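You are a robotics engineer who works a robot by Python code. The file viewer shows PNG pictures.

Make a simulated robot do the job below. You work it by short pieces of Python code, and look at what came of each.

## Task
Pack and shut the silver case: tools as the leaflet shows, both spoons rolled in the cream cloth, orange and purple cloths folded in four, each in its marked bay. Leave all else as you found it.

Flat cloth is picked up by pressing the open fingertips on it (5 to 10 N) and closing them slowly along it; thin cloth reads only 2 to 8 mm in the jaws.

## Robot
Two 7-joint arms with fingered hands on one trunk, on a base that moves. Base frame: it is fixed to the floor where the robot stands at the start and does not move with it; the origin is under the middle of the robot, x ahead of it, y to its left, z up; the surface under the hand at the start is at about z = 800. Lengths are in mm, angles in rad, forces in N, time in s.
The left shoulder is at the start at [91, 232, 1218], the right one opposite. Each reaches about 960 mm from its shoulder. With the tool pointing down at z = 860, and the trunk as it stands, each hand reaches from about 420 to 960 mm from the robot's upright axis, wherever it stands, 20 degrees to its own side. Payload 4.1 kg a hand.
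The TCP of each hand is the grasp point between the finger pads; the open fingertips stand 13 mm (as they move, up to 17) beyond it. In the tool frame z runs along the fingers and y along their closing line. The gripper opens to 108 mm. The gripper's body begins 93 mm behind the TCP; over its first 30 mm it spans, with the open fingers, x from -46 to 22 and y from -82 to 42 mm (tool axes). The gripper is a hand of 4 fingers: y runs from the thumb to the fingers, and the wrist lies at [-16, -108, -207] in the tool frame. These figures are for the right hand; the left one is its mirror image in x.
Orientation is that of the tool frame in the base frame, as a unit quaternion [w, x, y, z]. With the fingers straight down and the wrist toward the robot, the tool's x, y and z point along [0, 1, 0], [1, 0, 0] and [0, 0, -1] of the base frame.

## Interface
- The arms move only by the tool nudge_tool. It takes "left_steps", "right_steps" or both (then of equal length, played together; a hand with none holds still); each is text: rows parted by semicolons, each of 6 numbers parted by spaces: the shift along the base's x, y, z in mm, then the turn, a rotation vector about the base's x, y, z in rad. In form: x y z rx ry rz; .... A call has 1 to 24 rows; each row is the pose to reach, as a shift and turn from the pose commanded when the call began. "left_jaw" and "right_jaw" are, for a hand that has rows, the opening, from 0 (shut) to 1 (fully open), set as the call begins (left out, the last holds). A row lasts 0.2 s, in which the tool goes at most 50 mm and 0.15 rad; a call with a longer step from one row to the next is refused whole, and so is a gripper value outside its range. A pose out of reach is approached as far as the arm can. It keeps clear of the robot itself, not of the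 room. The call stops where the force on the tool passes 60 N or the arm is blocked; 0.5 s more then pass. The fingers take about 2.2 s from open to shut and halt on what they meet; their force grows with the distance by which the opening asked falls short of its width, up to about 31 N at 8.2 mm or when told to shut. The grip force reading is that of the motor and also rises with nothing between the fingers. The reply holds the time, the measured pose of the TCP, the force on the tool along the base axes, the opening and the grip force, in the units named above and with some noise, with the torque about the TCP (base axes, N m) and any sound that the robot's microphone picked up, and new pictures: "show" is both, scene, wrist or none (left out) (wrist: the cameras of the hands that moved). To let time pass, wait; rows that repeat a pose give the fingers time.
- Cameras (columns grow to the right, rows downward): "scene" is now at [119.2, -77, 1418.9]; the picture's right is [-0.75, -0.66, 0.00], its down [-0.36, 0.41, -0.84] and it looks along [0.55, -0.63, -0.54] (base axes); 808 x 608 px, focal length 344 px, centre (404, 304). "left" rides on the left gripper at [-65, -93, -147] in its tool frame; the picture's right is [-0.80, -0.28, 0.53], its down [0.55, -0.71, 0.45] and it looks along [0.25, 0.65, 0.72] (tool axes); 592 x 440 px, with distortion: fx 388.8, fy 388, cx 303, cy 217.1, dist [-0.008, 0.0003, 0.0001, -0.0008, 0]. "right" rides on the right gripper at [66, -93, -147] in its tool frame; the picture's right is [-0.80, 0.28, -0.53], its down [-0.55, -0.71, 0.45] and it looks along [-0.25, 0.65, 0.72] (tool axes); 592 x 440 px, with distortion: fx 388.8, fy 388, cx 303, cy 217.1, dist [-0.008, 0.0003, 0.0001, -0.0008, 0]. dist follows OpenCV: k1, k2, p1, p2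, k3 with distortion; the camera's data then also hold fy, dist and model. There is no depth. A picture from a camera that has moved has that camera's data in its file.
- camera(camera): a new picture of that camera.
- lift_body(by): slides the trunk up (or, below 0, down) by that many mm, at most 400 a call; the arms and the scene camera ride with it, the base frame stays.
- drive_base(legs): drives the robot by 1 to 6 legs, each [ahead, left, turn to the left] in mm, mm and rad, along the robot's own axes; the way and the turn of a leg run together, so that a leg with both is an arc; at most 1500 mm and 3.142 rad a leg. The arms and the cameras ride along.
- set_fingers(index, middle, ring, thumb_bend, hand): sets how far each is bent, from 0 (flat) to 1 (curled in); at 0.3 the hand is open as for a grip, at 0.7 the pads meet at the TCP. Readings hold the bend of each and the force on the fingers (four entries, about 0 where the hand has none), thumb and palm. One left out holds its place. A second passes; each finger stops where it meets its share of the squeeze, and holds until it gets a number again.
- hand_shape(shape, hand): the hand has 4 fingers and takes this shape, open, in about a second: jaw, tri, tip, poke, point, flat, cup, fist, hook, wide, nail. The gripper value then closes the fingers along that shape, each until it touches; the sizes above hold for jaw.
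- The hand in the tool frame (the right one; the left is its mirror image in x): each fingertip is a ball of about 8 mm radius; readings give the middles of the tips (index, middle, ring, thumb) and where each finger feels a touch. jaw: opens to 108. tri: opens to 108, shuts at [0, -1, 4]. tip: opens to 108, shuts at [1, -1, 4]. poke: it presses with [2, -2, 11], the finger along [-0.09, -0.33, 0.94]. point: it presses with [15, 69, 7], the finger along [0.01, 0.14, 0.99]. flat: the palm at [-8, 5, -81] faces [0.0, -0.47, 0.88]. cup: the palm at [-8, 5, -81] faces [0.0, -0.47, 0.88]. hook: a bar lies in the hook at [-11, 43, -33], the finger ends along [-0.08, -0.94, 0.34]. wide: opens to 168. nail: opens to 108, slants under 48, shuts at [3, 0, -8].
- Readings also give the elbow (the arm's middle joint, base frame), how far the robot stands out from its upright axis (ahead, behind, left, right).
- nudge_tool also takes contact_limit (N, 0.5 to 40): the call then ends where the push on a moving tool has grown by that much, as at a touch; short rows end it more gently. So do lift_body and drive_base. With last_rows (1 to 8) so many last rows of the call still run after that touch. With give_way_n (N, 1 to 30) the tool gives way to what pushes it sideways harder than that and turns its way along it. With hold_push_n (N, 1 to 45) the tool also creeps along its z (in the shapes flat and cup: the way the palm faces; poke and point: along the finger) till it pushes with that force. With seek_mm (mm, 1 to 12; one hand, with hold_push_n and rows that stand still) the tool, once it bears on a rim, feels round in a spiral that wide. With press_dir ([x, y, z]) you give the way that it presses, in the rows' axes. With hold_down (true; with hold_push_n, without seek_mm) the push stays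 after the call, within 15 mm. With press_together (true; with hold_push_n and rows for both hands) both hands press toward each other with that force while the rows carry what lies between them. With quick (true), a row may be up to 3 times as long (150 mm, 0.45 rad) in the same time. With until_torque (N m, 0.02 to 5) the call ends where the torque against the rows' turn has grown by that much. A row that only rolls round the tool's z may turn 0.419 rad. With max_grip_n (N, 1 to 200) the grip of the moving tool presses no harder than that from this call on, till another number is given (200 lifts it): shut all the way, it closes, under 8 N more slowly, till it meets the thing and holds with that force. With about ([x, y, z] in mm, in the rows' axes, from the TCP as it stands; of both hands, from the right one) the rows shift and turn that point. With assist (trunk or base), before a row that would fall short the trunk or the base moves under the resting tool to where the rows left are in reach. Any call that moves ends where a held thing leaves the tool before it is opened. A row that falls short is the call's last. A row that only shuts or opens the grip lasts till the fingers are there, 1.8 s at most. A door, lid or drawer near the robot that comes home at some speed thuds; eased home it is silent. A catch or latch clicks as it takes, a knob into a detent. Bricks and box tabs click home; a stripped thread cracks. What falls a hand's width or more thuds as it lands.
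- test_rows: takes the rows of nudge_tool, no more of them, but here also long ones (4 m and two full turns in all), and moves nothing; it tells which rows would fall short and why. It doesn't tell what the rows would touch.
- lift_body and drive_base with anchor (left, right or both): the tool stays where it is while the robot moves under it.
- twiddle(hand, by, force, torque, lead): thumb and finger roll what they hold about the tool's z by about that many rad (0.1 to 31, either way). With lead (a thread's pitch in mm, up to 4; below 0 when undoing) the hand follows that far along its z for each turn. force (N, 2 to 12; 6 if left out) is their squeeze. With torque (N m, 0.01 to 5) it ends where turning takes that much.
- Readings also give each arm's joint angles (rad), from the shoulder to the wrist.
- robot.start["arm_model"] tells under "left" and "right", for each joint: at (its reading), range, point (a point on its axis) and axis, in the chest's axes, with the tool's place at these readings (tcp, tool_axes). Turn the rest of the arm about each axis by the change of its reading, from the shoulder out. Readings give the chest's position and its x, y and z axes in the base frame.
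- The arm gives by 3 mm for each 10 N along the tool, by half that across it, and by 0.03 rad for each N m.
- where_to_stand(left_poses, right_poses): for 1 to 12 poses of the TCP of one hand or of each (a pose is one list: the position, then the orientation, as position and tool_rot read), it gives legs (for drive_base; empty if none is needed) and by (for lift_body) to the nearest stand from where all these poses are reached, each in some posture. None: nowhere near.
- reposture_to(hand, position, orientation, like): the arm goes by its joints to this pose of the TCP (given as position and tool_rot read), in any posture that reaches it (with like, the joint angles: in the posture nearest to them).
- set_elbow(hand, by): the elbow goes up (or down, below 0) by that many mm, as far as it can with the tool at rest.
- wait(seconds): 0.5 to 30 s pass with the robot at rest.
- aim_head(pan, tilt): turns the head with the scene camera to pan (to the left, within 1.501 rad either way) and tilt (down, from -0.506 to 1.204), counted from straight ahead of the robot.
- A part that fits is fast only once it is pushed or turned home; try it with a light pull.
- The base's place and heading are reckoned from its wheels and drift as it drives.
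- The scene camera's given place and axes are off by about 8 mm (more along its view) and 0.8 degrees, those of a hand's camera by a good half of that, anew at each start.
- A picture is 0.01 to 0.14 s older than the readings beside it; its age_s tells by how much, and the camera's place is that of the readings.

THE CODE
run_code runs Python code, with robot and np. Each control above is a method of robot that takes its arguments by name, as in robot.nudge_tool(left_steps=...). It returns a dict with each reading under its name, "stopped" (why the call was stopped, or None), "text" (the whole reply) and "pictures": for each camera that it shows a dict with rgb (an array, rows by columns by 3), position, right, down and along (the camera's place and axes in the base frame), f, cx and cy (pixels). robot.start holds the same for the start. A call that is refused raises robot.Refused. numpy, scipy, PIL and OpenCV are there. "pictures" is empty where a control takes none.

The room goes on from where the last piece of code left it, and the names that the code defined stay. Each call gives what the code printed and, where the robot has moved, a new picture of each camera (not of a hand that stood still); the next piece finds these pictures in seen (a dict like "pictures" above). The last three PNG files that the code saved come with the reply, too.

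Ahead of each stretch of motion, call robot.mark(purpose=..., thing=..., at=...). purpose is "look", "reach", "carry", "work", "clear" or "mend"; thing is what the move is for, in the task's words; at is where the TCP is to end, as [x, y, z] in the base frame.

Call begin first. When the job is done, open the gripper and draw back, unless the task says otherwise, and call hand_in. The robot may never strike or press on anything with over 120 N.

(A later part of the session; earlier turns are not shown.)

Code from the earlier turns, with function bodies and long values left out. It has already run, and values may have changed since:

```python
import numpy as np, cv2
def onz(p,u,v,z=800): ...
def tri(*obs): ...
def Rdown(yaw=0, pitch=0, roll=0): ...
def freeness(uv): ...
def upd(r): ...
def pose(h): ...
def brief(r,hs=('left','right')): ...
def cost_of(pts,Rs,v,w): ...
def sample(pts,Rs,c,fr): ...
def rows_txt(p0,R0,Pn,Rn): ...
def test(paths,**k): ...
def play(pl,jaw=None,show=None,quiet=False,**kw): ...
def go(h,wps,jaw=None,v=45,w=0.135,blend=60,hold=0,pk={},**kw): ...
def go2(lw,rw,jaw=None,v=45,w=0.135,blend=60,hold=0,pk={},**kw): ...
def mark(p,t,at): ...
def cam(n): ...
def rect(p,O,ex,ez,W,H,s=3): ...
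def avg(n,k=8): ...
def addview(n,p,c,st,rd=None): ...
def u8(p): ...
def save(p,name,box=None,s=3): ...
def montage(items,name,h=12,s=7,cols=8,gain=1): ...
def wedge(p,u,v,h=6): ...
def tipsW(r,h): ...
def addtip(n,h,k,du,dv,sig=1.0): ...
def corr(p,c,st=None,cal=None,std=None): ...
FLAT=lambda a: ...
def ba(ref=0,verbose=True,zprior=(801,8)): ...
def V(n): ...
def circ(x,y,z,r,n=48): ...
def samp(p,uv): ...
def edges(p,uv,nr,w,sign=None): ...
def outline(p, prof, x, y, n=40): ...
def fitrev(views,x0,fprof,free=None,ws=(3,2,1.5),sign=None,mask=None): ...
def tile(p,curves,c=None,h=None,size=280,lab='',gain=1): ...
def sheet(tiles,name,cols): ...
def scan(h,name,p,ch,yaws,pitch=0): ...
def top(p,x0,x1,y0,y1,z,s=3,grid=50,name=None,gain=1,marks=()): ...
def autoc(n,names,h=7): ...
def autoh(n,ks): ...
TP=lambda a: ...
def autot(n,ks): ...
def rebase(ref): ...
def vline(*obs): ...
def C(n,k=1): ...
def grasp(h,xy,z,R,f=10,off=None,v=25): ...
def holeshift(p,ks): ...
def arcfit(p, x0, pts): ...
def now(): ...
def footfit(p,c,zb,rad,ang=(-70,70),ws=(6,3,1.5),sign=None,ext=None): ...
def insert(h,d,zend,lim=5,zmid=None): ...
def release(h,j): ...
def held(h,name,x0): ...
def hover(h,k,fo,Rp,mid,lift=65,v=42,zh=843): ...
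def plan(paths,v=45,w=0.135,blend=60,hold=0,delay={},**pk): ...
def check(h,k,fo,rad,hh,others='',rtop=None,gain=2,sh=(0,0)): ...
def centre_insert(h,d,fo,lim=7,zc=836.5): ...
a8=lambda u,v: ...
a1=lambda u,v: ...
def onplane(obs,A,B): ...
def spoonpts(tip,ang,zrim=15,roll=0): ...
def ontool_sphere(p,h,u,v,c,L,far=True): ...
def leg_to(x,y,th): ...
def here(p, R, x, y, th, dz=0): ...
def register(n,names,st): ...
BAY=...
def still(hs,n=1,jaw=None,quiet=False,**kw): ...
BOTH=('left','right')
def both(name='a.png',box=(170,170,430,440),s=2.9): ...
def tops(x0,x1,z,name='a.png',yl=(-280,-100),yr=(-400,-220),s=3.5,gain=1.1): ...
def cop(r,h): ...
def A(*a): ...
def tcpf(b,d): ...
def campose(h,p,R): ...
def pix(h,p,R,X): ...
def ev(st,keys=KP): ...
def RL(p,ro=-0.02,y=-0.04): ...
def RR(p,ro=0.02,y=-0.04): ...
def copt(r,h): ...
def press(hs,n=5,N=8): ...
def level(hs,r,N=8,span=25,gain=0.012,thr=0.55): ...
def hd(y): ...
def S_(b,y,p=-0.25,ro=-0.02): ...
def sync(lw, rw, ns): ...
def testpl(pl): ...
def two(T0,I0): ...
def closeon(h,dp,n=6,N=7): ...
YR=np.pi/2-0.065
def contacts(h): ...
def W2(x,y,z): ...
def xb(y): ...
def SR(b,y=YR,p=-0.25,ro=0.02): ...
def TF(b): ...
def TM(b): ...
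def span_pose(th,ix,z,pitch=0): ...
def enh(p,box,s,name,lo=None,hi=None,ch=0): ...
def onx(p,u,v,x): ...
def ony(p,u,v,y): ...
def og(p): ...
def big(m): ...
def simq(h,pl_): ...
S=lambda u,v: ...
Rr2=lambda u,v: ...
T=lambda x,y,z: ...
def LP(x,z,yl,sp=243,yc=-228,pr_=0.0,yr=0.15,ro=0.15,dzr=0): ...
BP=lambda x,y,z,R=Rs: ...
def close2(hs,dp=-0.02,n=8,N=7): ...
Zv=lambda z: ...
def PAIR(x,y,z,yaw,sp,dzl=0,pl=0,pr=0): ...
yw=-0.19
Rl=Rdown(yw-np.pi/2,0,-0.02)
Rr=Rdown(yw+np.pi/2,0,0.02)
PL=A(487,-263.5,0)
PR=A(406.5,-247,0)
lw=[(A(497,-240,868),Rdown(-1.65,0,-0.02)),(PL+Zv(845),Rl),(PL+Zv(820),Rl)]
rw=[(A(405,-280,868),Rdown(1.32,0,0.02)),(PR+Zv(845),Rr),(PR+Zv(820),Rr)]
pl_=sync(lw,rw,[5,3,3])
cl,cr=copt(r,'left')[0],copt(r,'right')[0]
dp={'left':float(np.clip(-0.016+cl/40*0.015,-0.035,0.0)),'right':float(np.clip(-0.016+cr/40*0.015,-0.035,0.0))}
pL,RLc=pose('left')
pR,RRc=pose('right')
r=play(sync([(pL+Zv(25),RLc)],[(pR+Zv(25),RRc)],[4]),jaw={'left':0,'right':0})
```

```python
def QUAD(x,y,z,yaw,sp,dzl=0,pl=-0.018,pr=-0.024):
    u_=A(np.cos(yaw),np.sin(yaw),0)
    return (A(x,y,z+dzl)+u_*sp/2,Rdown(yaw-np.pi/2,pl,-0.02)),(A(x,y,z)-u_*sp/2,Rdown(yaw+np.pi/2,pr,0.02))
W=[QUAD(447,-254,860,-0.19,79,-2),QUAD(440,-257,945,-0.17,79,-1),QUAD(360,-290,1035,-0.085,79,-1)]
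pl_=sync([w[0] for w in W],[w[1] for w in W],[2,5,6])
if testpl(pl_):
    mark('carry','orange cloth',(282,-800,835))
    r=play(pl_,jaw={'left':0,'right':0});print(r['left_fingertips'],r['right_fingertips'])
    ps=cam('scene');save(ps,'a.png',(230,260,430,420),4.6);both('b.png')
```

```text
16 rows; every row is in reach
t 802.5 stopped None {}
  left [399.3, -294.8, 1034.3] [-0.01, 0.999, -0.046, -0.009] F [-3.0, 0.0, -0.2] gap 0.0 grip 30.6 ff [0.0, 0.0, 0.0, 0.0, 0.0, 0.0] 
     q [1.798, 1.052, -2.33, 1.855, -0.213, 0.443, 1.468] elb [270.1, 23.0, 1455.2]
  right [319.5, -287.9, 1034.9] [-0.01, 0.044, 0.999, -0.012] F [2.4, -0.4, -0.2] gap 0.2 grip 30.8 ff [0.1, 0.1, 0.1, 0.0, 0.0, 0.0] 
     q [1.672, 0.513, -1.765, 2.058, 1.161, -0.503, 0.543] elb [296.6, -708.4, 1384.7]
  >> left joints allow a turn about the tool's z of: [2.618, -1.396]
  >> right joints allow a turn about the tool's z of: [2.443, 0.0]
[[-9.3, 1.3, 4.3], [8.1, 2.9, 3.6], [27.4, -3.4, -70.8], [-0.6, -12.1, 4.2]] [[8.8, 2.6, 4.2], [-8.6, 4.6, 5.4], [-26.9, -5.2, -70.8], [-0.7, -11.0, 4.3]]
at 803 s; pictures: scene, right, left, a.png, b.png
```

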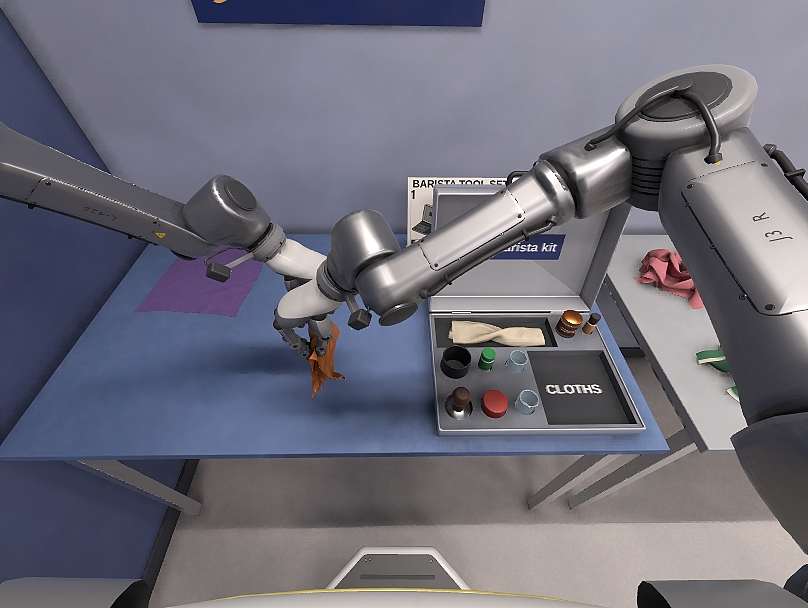

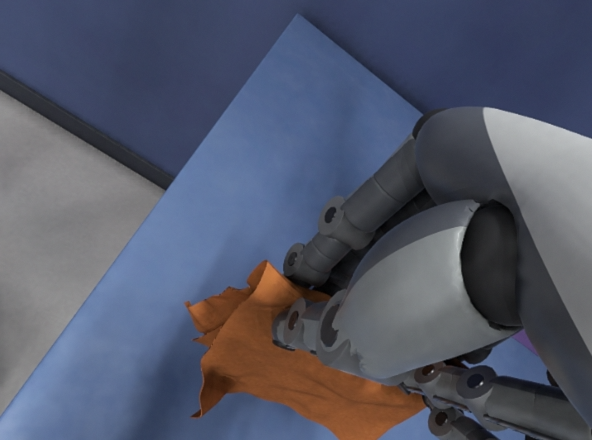

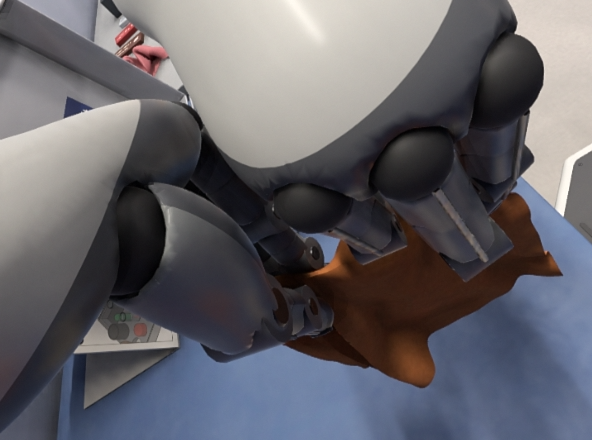

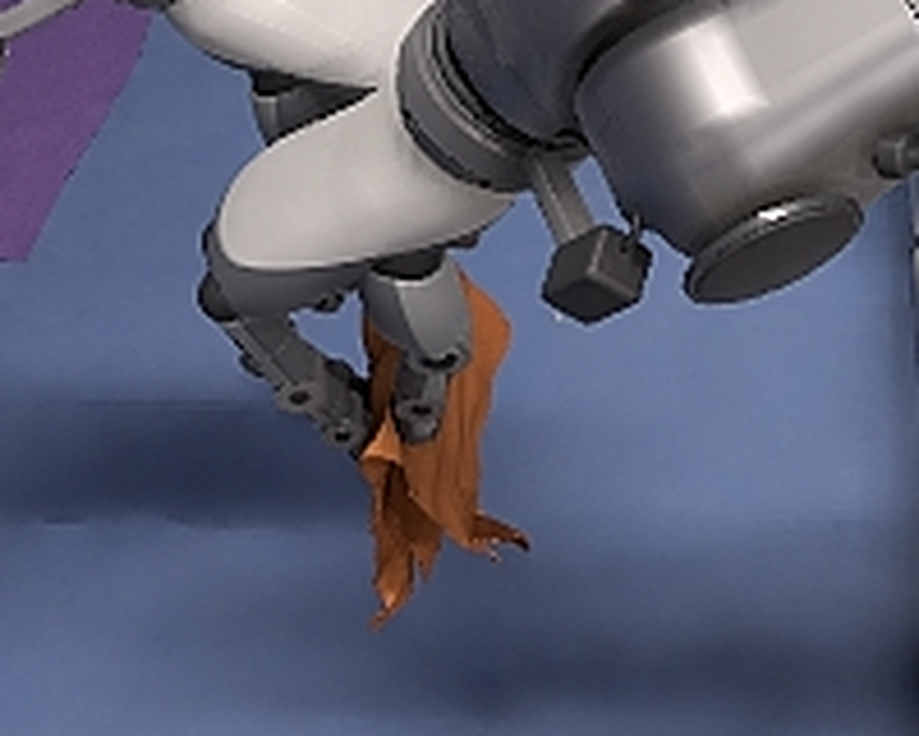

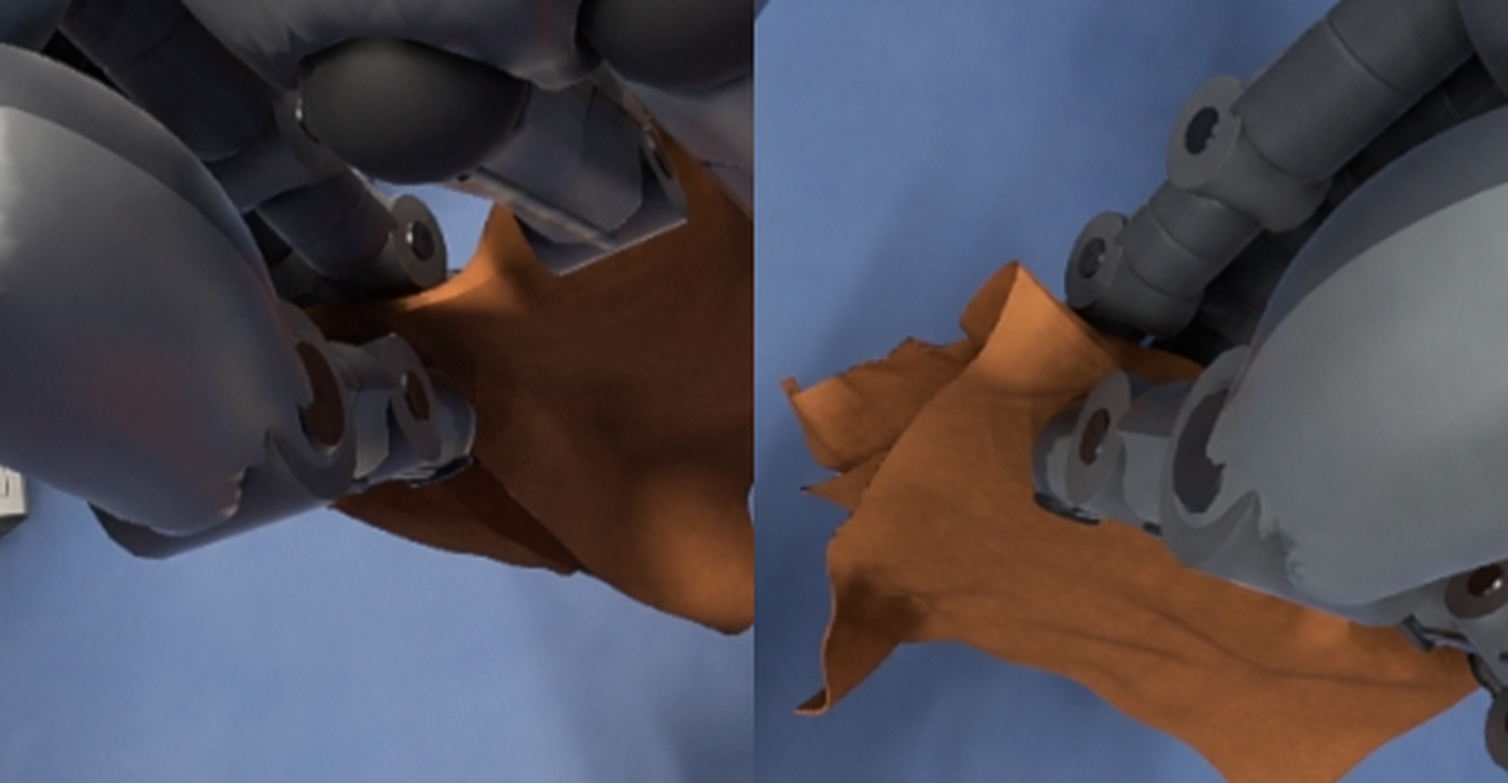

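```python
r=upd(robot.nudge_tool(left_steps='-1.5 0 0 0 0 0',right_steps='1.5 0 0 0 0 0',left_jaw=0.0,right_jaw=0.0))
print(r['left_wrist_force'],r['right_wrist_force'])
r=upd(robot.drive_base(legs=[[0,-450,0]]))
brief(r);print(r['robot x, y, heading'],r['left_fingertips'],r['right_fingertips'])
ps=cam('scene');save(ps,'a.png',(230,260,450,450),4.2);both('b.png')
def bay_marks(off=(0,0)): return [(c[0]+off[0],c[1]+off[1],2) for c in BAY['cloth']]
top(ps,180,470,-1000,-700,831,3,50,'c.png',marks=bay_marks())
```

```text
[-0.4, -1.5, -0.4] [0.9, 0.8, 0.5]
t 808.3 stopped None {}
  left [362.5, -735.4, 1035.9] [-0.011, 0.999, -0.047, -0.01] F [-0.9, -0.4, 0.3] gap 0.0 grip 31.0 ff [0.0, 0.0, 0.1, 0.1, 0.0, 0.1] 
     q [1.798, 1.056, -2.332, 1.861, -0.215, 0.44, 1.468] elb [234.6, -420.5, 1455.1]
  right [286.1, -729.1, 1034.0] [-0.011, 0.045, 0.999, -0.011] F [0.1, -0.5, -0.3] gap 0.2 grip 30.9 ff [0.0, 0.0, 0.1, 0.0, 0.1, 0.1] 
     q [1.674, 0.511, -1.766, 2.049, 1.171, -0.497, 0.534] elb [259.7, -1146.0, 1385.0]
[-186.8, -833.4, -0.089] [[-9.3, 1.3, 4.3], [8.1, 2.9, 3.6], [27.4, -3.4, -70.8], [-0.6, -12.1, 4.2]] [[8.8, 2.6, 4.2], [-9.1, 3.8, 4.7], [-26.9, -5.2, -70.8], [-0.7, -11.0, 4.3]]
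at 809 s; pictures: scene, right, left, a.png, b.png, c.png
```

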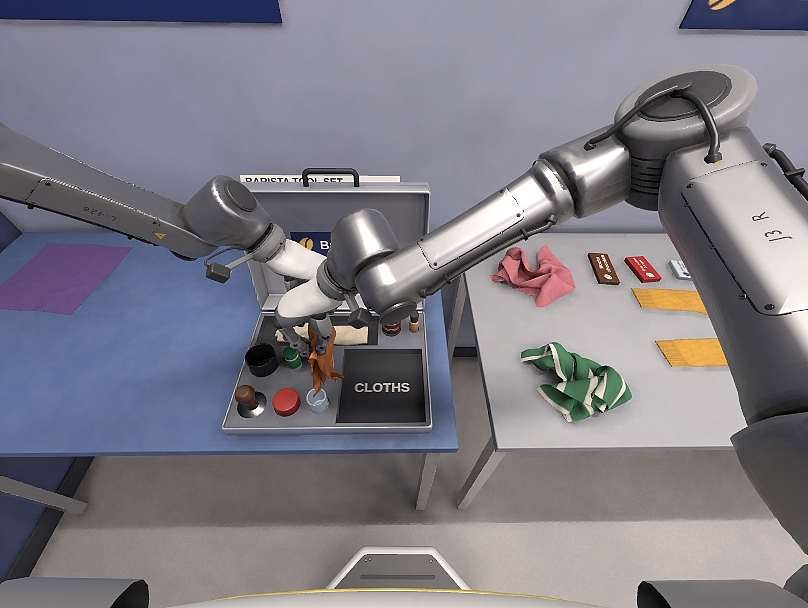

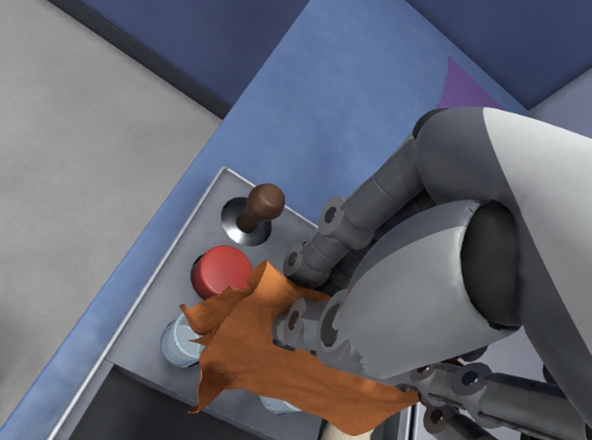

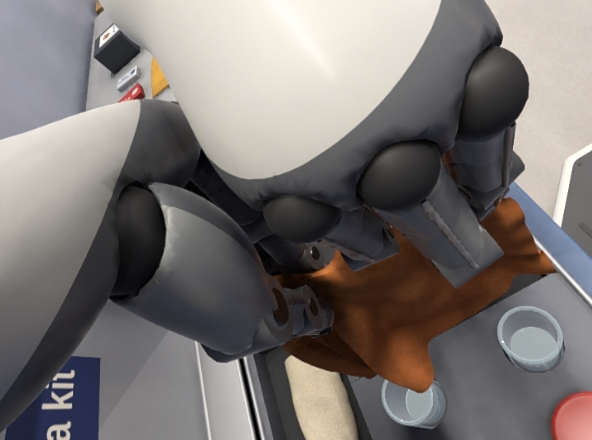

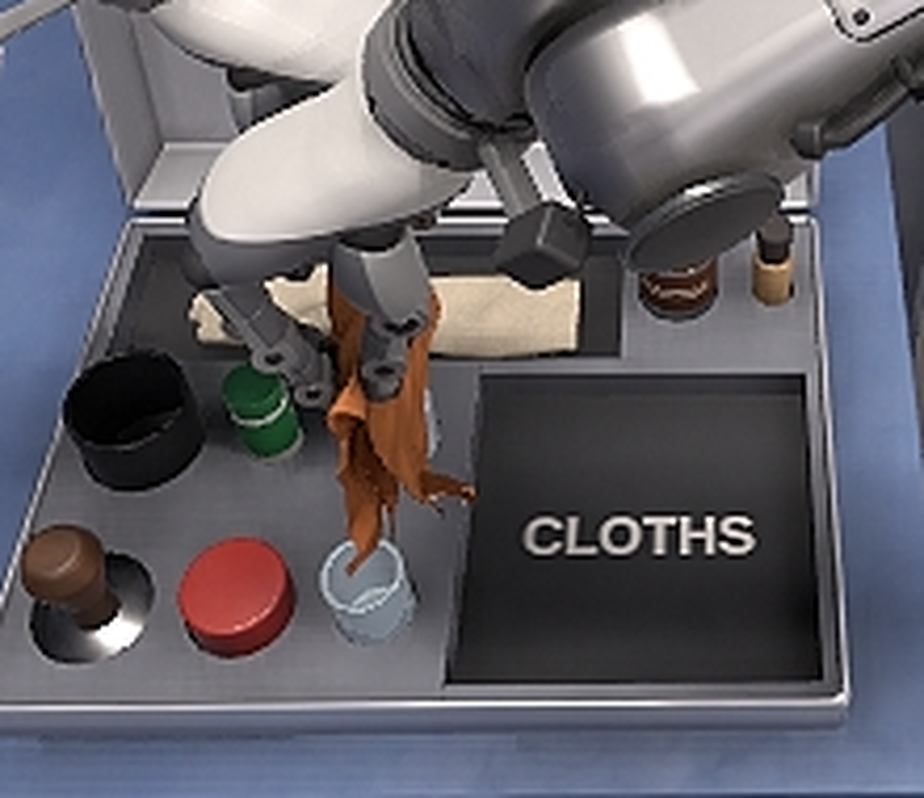

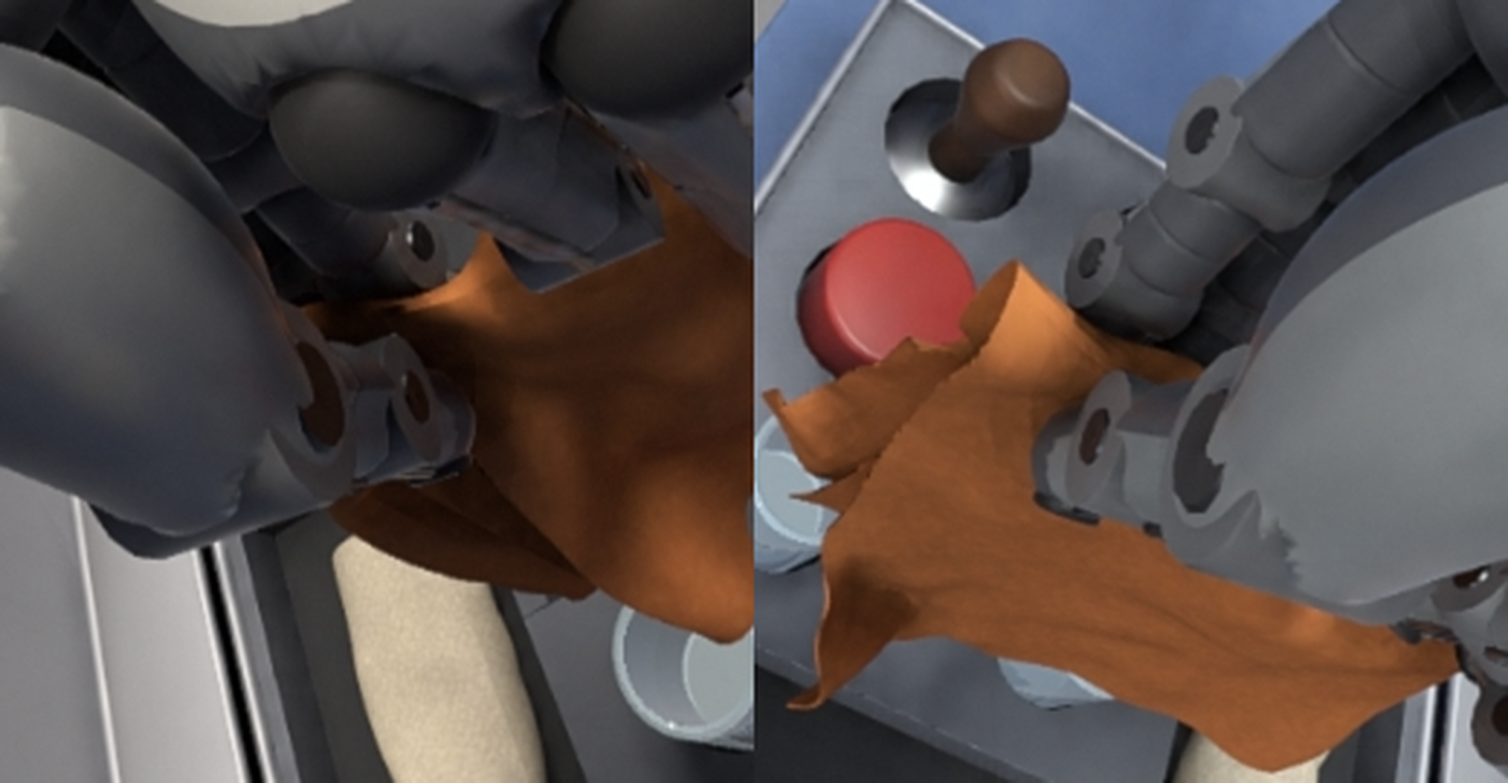

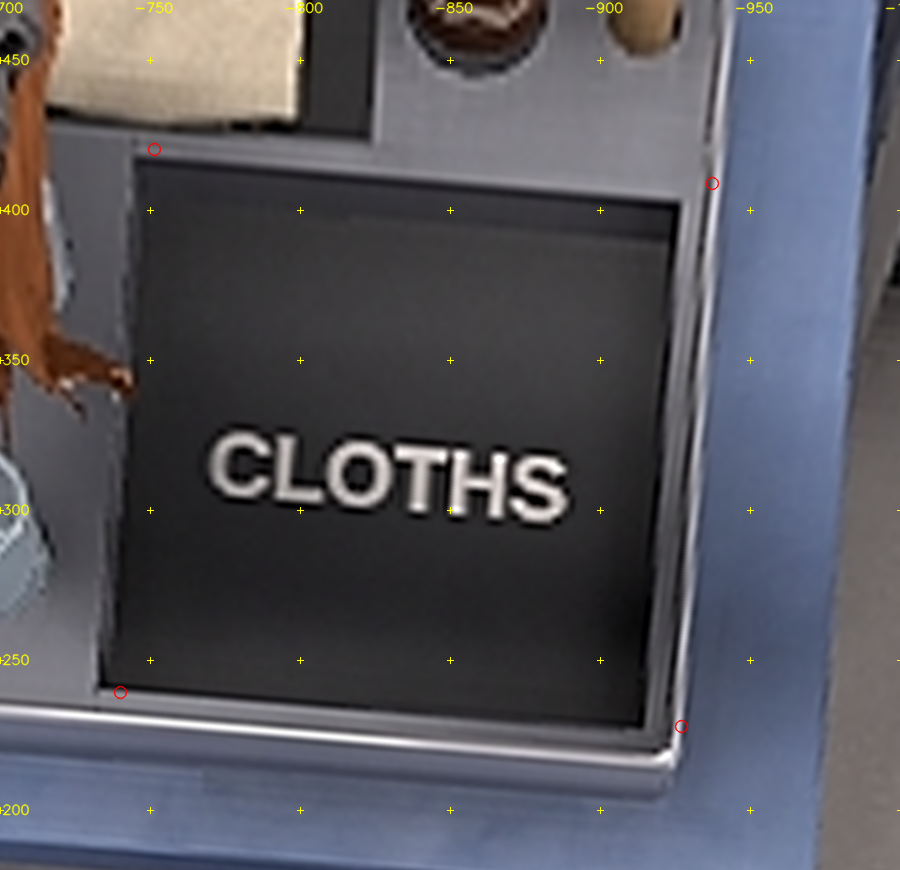

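```python
pr=cam('right');print('near-left corner',onz(pr,113,365,831))
xc=lambda y:323+0.075*(y+836)
Q=lambda y,z,pr_=-0.024,sp=76.5:QUAD(xc(y),y,z,-0.08,sp,0,-0.018,pr_)
W=[Q(-900,1010),Q(-975,975),Q(-975,948),Q(-925,925),Q(-875,886,-0.06),Q(-825,848,-0.14),Q(-798,833,-0.2)]
pl_=sync([w[0] for w in W],[w[1] for w in W],[6,4,3,3,3,3,3]);ok=testpl(pl_)
```

```text
near-left corner [ 235.19 -746.93  831.  ]
28 rows; every row is in reach
at 809 s; pictures: scene
```

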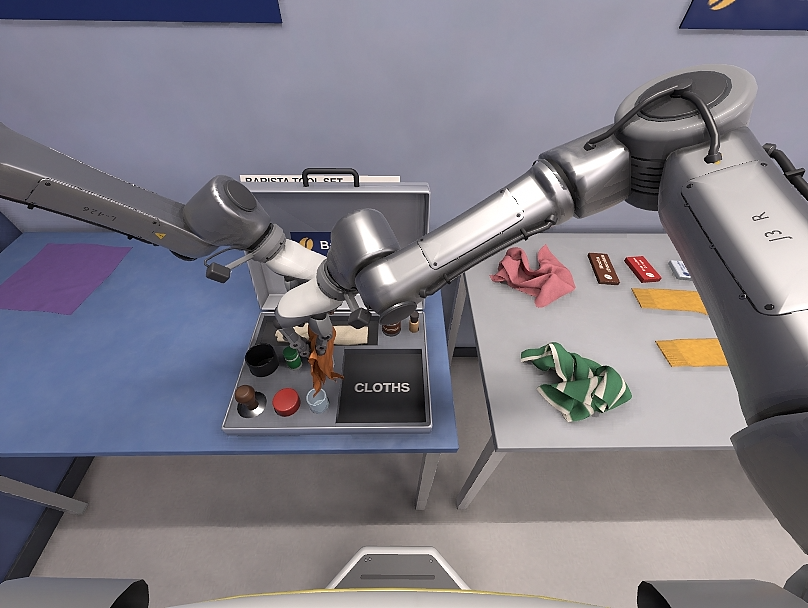

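```python
xc=lambda y:321+0.075*(y+843)
W=[Q(-905,1010),Q(-981,975),Q(-981,948),Q(-931,925),Q(-881,886,-0.06),Q(-831,848,-0.14),Q(-804,833,-0.2)]
pl_=sync([w[0] for w in W],[w[1] for w in W],[6,4,3,3,3,3,3])
if testpl(pl_):
    mark('carry','orange cloth',W[-1][1][0])
    r=play(pl_,jaw={'left':0,'right':0});print(r['left_fingertips'],r['right_fingertips'])
    ps=cam('scene');save(ps,'a.png',(290,300,460,450),5.4);both('b.png')
```

```text
28 rows; every row is in reach
t 817.0 stopped None {}
  left [360.6, -807.4, 832.1] [-0.009, 0.999, -0.038, -0.009] F [-0.4, 0.8, -0.4] gap 0.0 grip 30.8 ff [0.0, 0.0, 0.0, 0.0, 0.0, 0.0] 
     q [1.349, 0.723, -2.168, 1.546, -0.18, 0.246, 1.344] elb [282.1, -484.4, 1278.1]
  right [286.0, -800.6, 833.6] [-0.013, 0.039, 0.994, -0.099] F [0.6, 0.2, -0.6] gap 0.2 grip 30.7 ff [0.0, 0.1, 0.1, 0.0, 0.0, 0.0] 
     q [1.332, 0.422, -1.904, 1.822, 0.997, -0.569, 0.367] elb [249.8, -1155.1, 1239.2]
  >> left joints allow a turn about the tool's z of: [2.618, -1.396]
  >> right joints allow a turn about the tool's z of: [1.92, -0.175]
[[-9.3, 1.3, 4.3], [8.1, 2.9, 3.6], [27.4, -3.4, -70.8], [-0.6, -12.1, 4.2]] [[8.8, 2.6, 4.2], [-9.1, 3.8, 4.7], [-26.9, -5.2, -70.8], [-0.7, -11.0, 4.3]]
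at 817 s; pictures: scene, right, left, a.png, b.png
```

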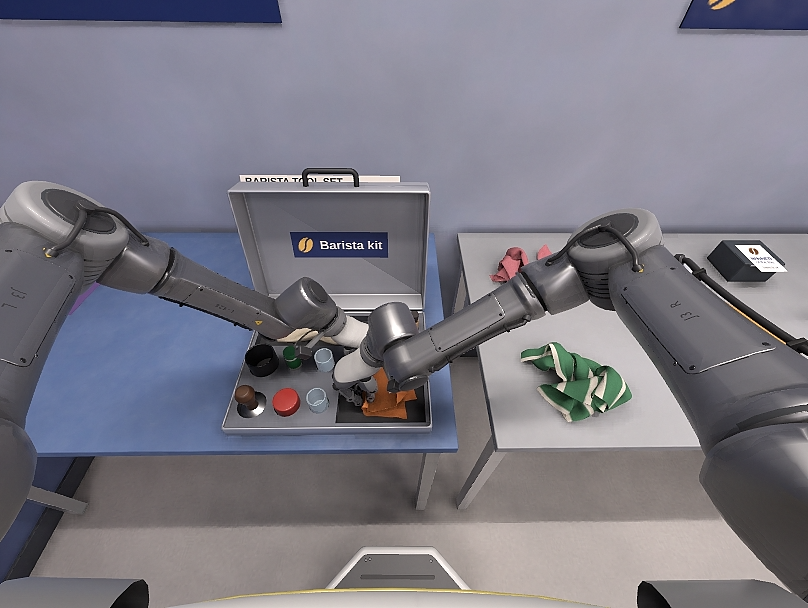

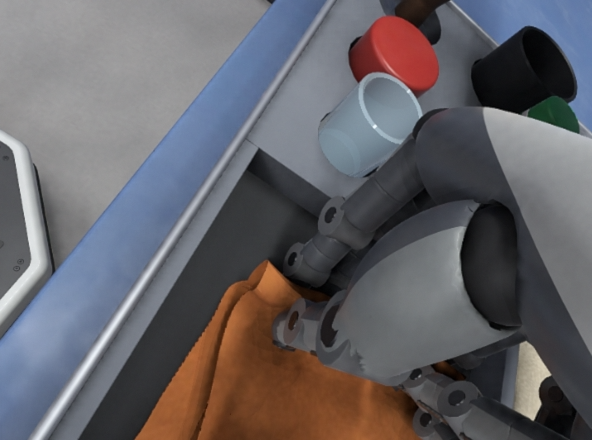

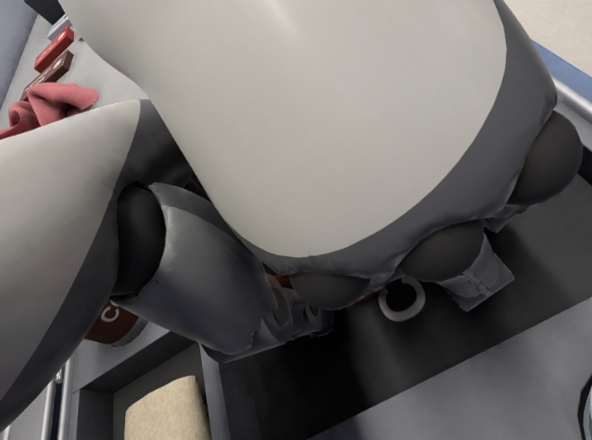

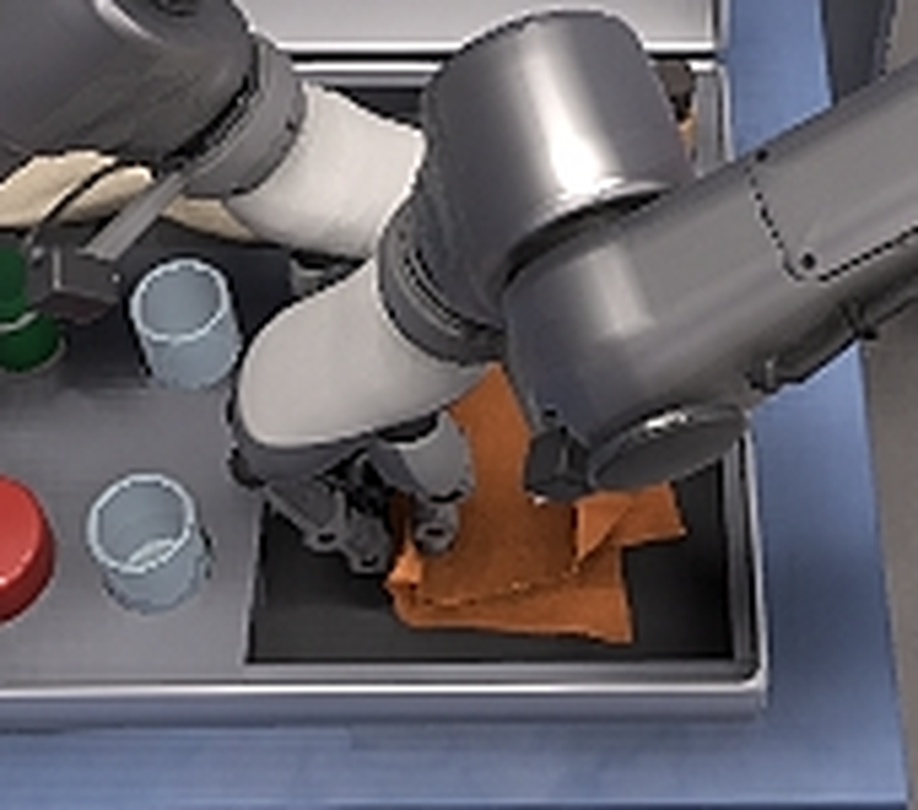

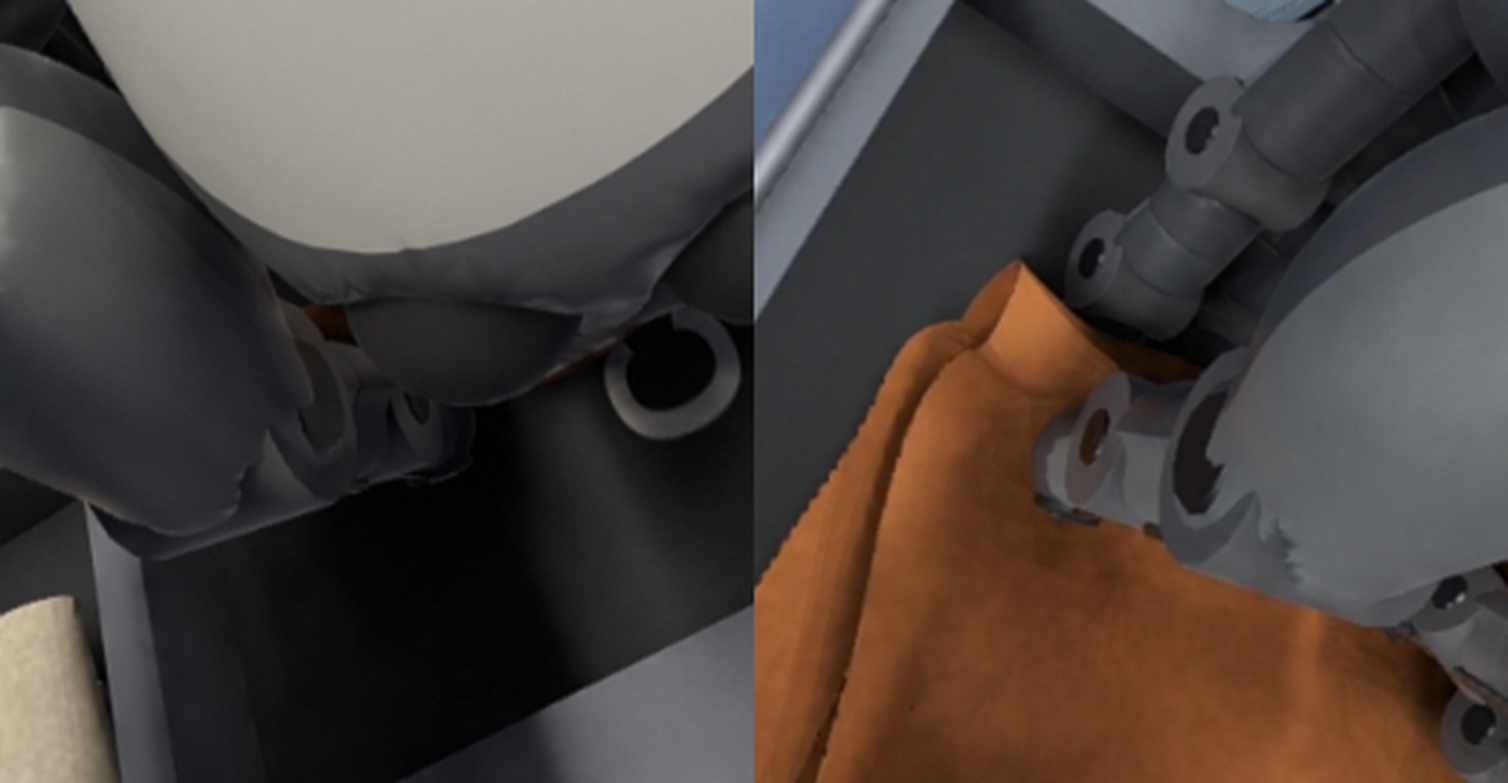

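```python
pL,RLc=pose('left');pR,RRc=pose('right')
lw=[(pL+A(0,-2,2),RLc),(pL+A(1,0,22),RLc),(pL+A(6,25,70),RLc),(A(400,-660,975),Rdown(-1.35,0,0))]
rw=[(pR+A(0,0,1),RRc),(pR+A(1,14,8),RRc),(pR+A(0,24,30),RRc),(A(305,-850,915),Rdown(YR,-0.2,0.02))]
pl_=sync(lw,rw,[4,3,3,5])
if testpl(pl_):
    mark('clear','orange cloth',rw[-1][0])
    r=play(pl_,jaw={'left':0.2,'right':0.2})
    ps=cam('scene');pr=cam('right');pl=cam('left')
    top(ps,200,440,-950,-720,816,4,25,'a.png');top(pr,200,440,-950,-720,816,4,25,'b.png');top(pl,200,440,-950,-720,816,4,25,'c.png')
```

```text
18 rows; every row is in reach
t 821.7 stopped None {}
  left [401.1, -659.0, 975.3] [0.001, 0.994, 0.107, 0.001] F [-0.7, 0.0, -0.4] gap 22.9 grip 0.1 ff [0.1, 0.0, 0.0, 0.1, 0.1, 0.0] 
     q [1.581, 1.18, -2.264, 1.792, -0.169, 0.297, 1.445] elb [212.4, -364.6, 1400.3]
  right [304.5, -849.4, 914.6] [-0.013, 0.031, 0.994, -0.099] F [-0.1, -0.4, -1.3] gap 23.4 grip 0.1 ff [0.1, 0.1, 0.1, 0.0, 0.0, 0.0] 
     q [1.489, 0.6, -1.885, 1.988, 1.196, -0.559, 0.237] elb [248.8, -1200.3, 1319.8]
  >> left joints allow a turn about the tool's z of: [6.283, -2.618]
  >> right joints allow a turn about the tool's z of: [2.618, -0.175]
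at 822 s; pictures: scene, right, left, a.png, b.png, c.png
```

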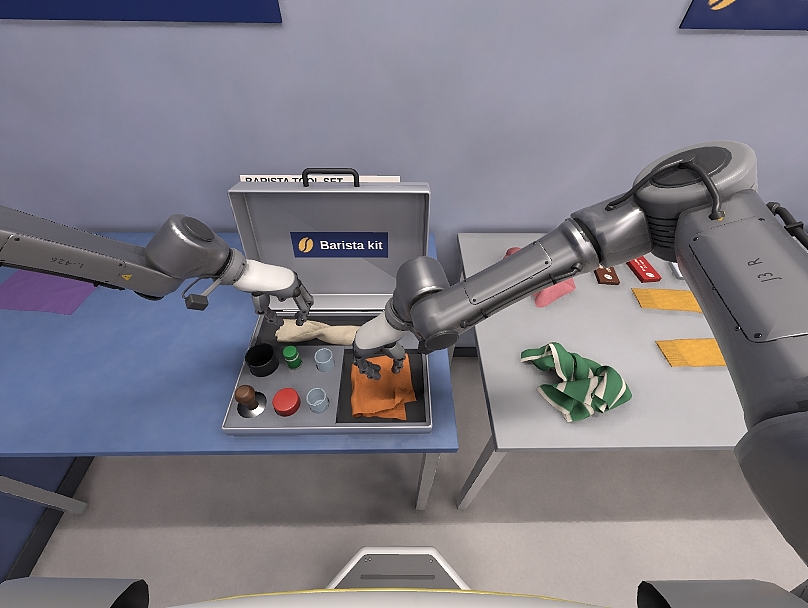

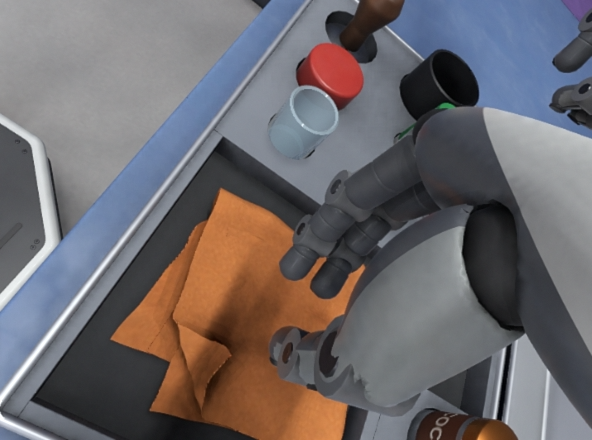

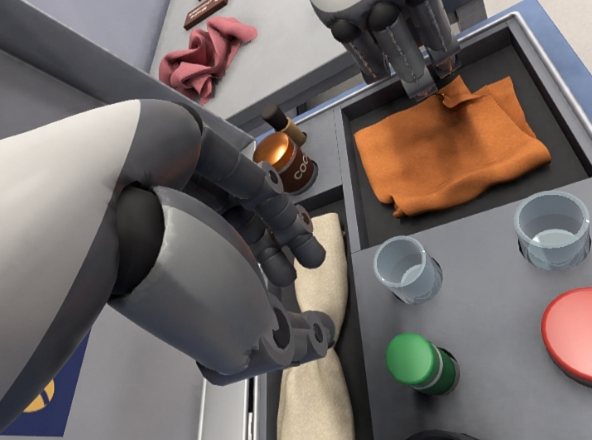

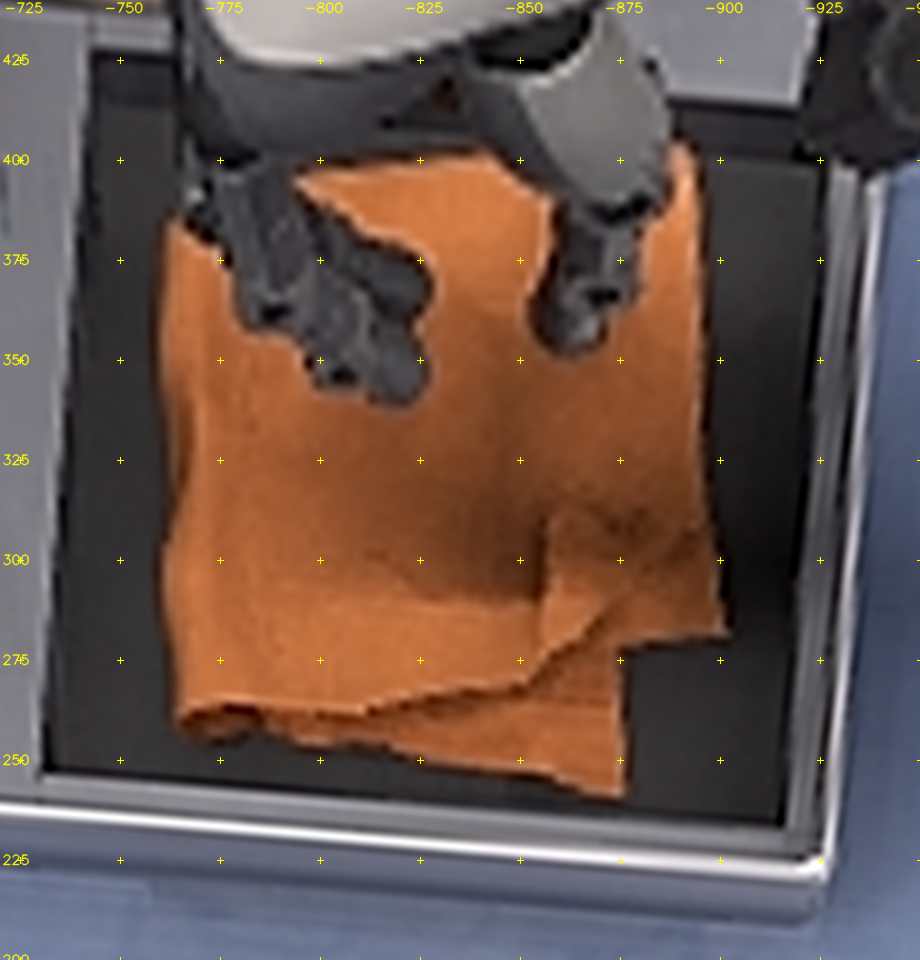

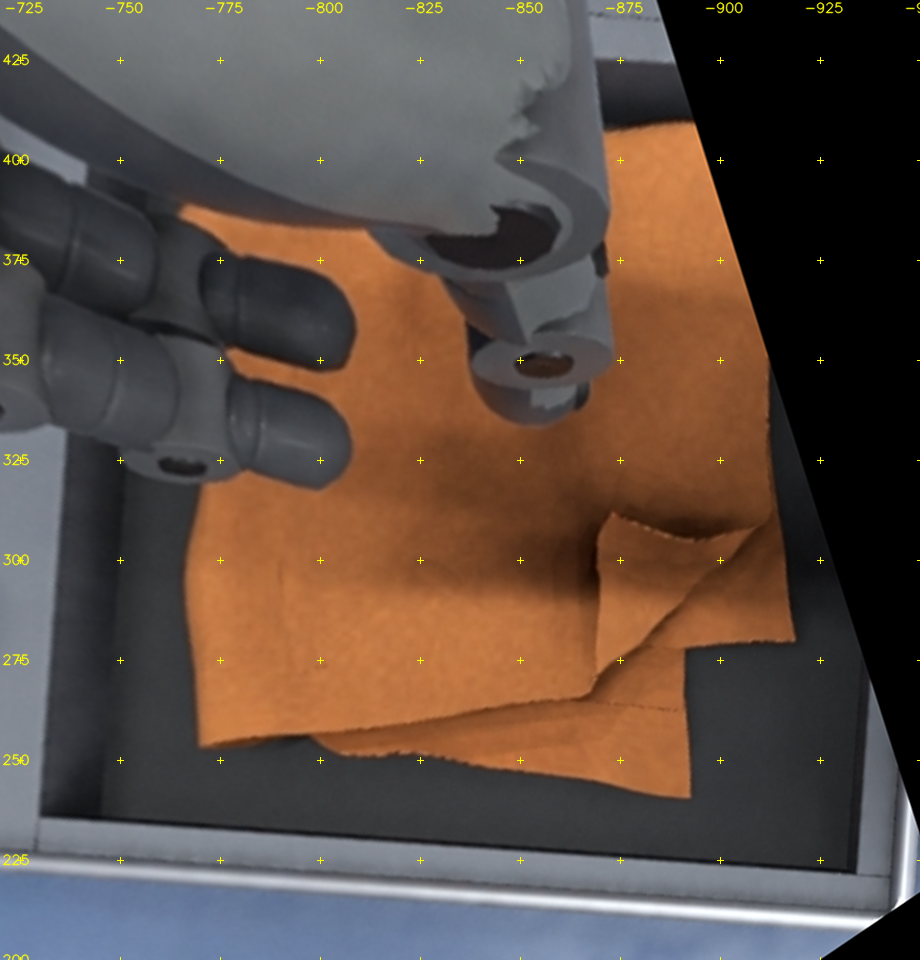

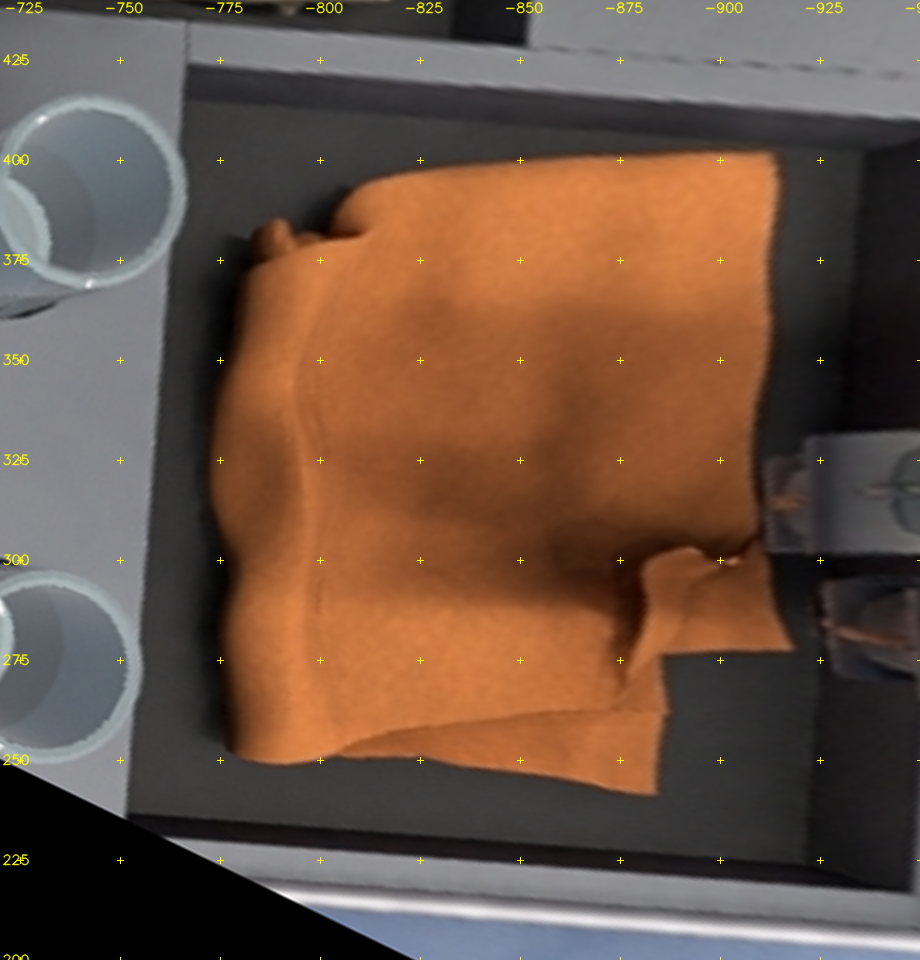

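```python
pl=cam('left');pr=cam('right')
print('C tip',tri((pr,228,348),(pl,440,92)))
Rs=Rdown(-0.1,-0.3,0.0);m=A(-0.3,39,4.6)
BP=lambda x,y,z,R=Rs:(A(x,y,z)-R@m,R)
wps=[(A(300,-855,900),Rdown(0.7,-0.25,0)),BP(330,-860,860),BP(326,-862,828)]
t=test({'right':wps+[BP(300,-886,826),BP(278,-907,823),BP(278,-907,860)]},v=30)
```

```text
C tip (array([ 301.38, -874.24,  846.81]), [1.3, 1.3])
19 rows; every row is in reach
at 822 s; pictures: scene
```

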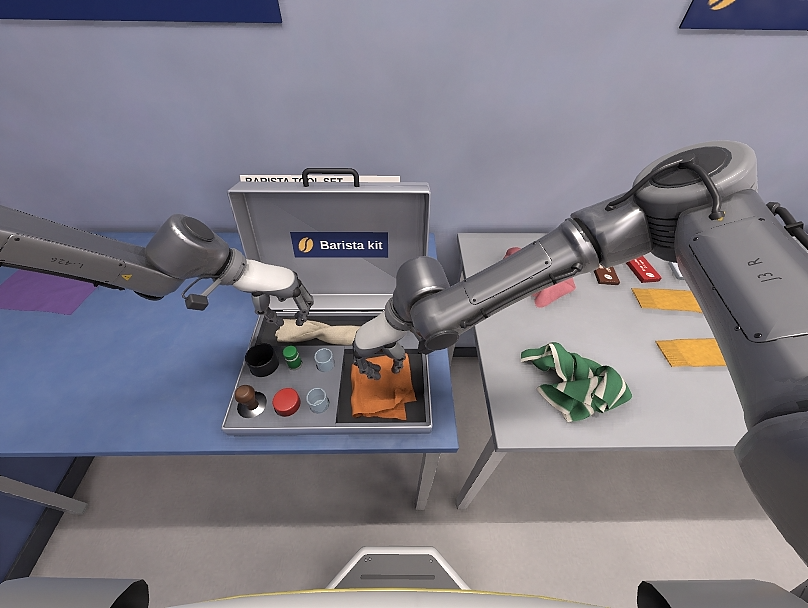

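```python
Rs=Rdown(-0.55,-0.3,0.0);m=A(-0.3,31,4.6)
BP=lambda x,y,z,R=Rs:(A(x,y,z)-R@m,R)
wps=[(A(310,-850,905),Rdown(0.5,-0.25,0)),BP(332,-858,865),BP(328,-860,828)]
t=test({'right':wps+[BP(304,-884,826),BP(292,-902,823),BP(292,-902,823,Rdown(-0.6,0,0))]},v=30)
print(np.round(simq('right',plan({'right':wps+[BP(304,-884,826),BP(292,-902,823),BP(292,-902,823,Rdown(-0.6,0,0))]},v=30))[-1],2))
```

```text
23 rows; every row is in reach
[ 0.96  0.38 -1.76  1.98  0.41 -1.85  2.47  0.26]
at 822 s; pictures: scene
```

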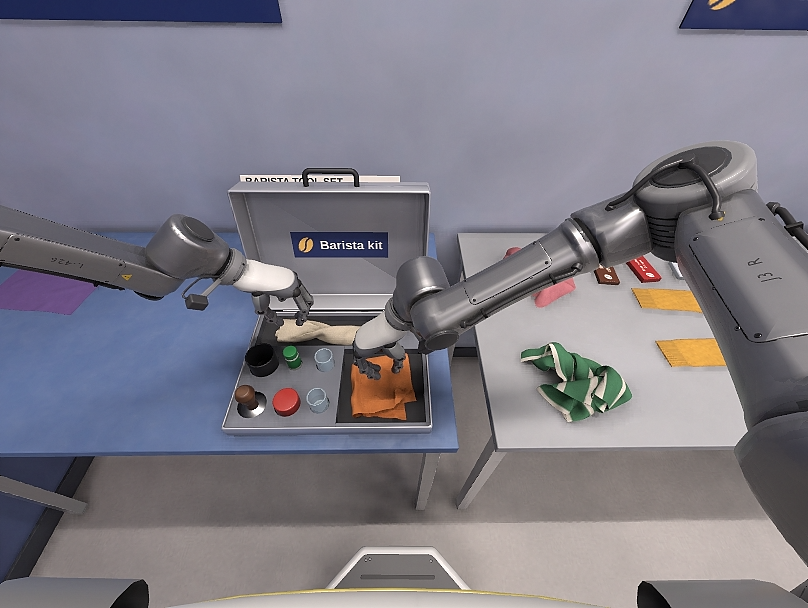

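```python
Rs=Rdown(0.6,-0.35,0.0);m=A(-0.3,39,4.6)
BP=lambda x,y,z,R=Rs:(A(x,y,z)-R@m,R)
wps=[BP(330,-852,875),BP(324,-856,829),BP(303,-880,827),BP(288,-895,824)]
t=test({'right':wps},v=22,blend=12)
if 'every row' in t['text']:
    mark('work','orange cloth',wps[-1][0])
    r=upd(robot.hand_shape(shape='tip',hand='right'))
    r=go('right',wps[:2],jaw=0.58,v=24,blend=15)
    r=go('right',wps[2:],v=10,blend=10,contact_limit=4)
    p0,R0=pose('right');print([np.round(p0+R0@A(*r['right_fingertips'][i]),1) for i in (0,3)])
    pr=cam('right');save(pr,'b.png',(100,100,450,440),2.8);ps=cam('scene');top(ps,200,440,-950,-720,816,4,25,'a.png')
```

```text
14 rows; every row is in reach
t 825.5 stopped None {}
  right [293.4, -877.4, 846.3] [-0.082, 0.458, 0.872, -0.155] F [-0.3, 0.1, -0.3] gap 63.9 grip 0.0 ff [0.0, 0.0, 0.0, 0.0, 0.1, 0.0] 
     q [1.206, 0.567, -1.787, 1.963, 0.749, -1.021, 1.243] elb [222.4, -1218.7, 1215.4]
  >> right joints allow a turn about the tool's z of: [2.094, -0.698]
t 828.2 stopped None {}
  right [258.6, -913.2, 841.9] [-0.081, 0.458, 0.872, -0.154] F [-0.5, 0.1, -1.1] gap 63.9 grip 0.1 ff [0.0, 0.0, 0.0, 0.0, 0.1, 0.1] 
     q [1.159, 0.665, -1.824, 2.08, 0.644, -1.037, 1.285] elb [203.1, -1256.1, 1215.2]
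  >> right joints allow a turn about the tool's z of: [1.92, -0.698]
[array([ 287.5, -892.9,  825.2]), array([ 229.5, -938.6,  852.1])]
at 828 s; pictures: scene, right, b.png, a.png
```

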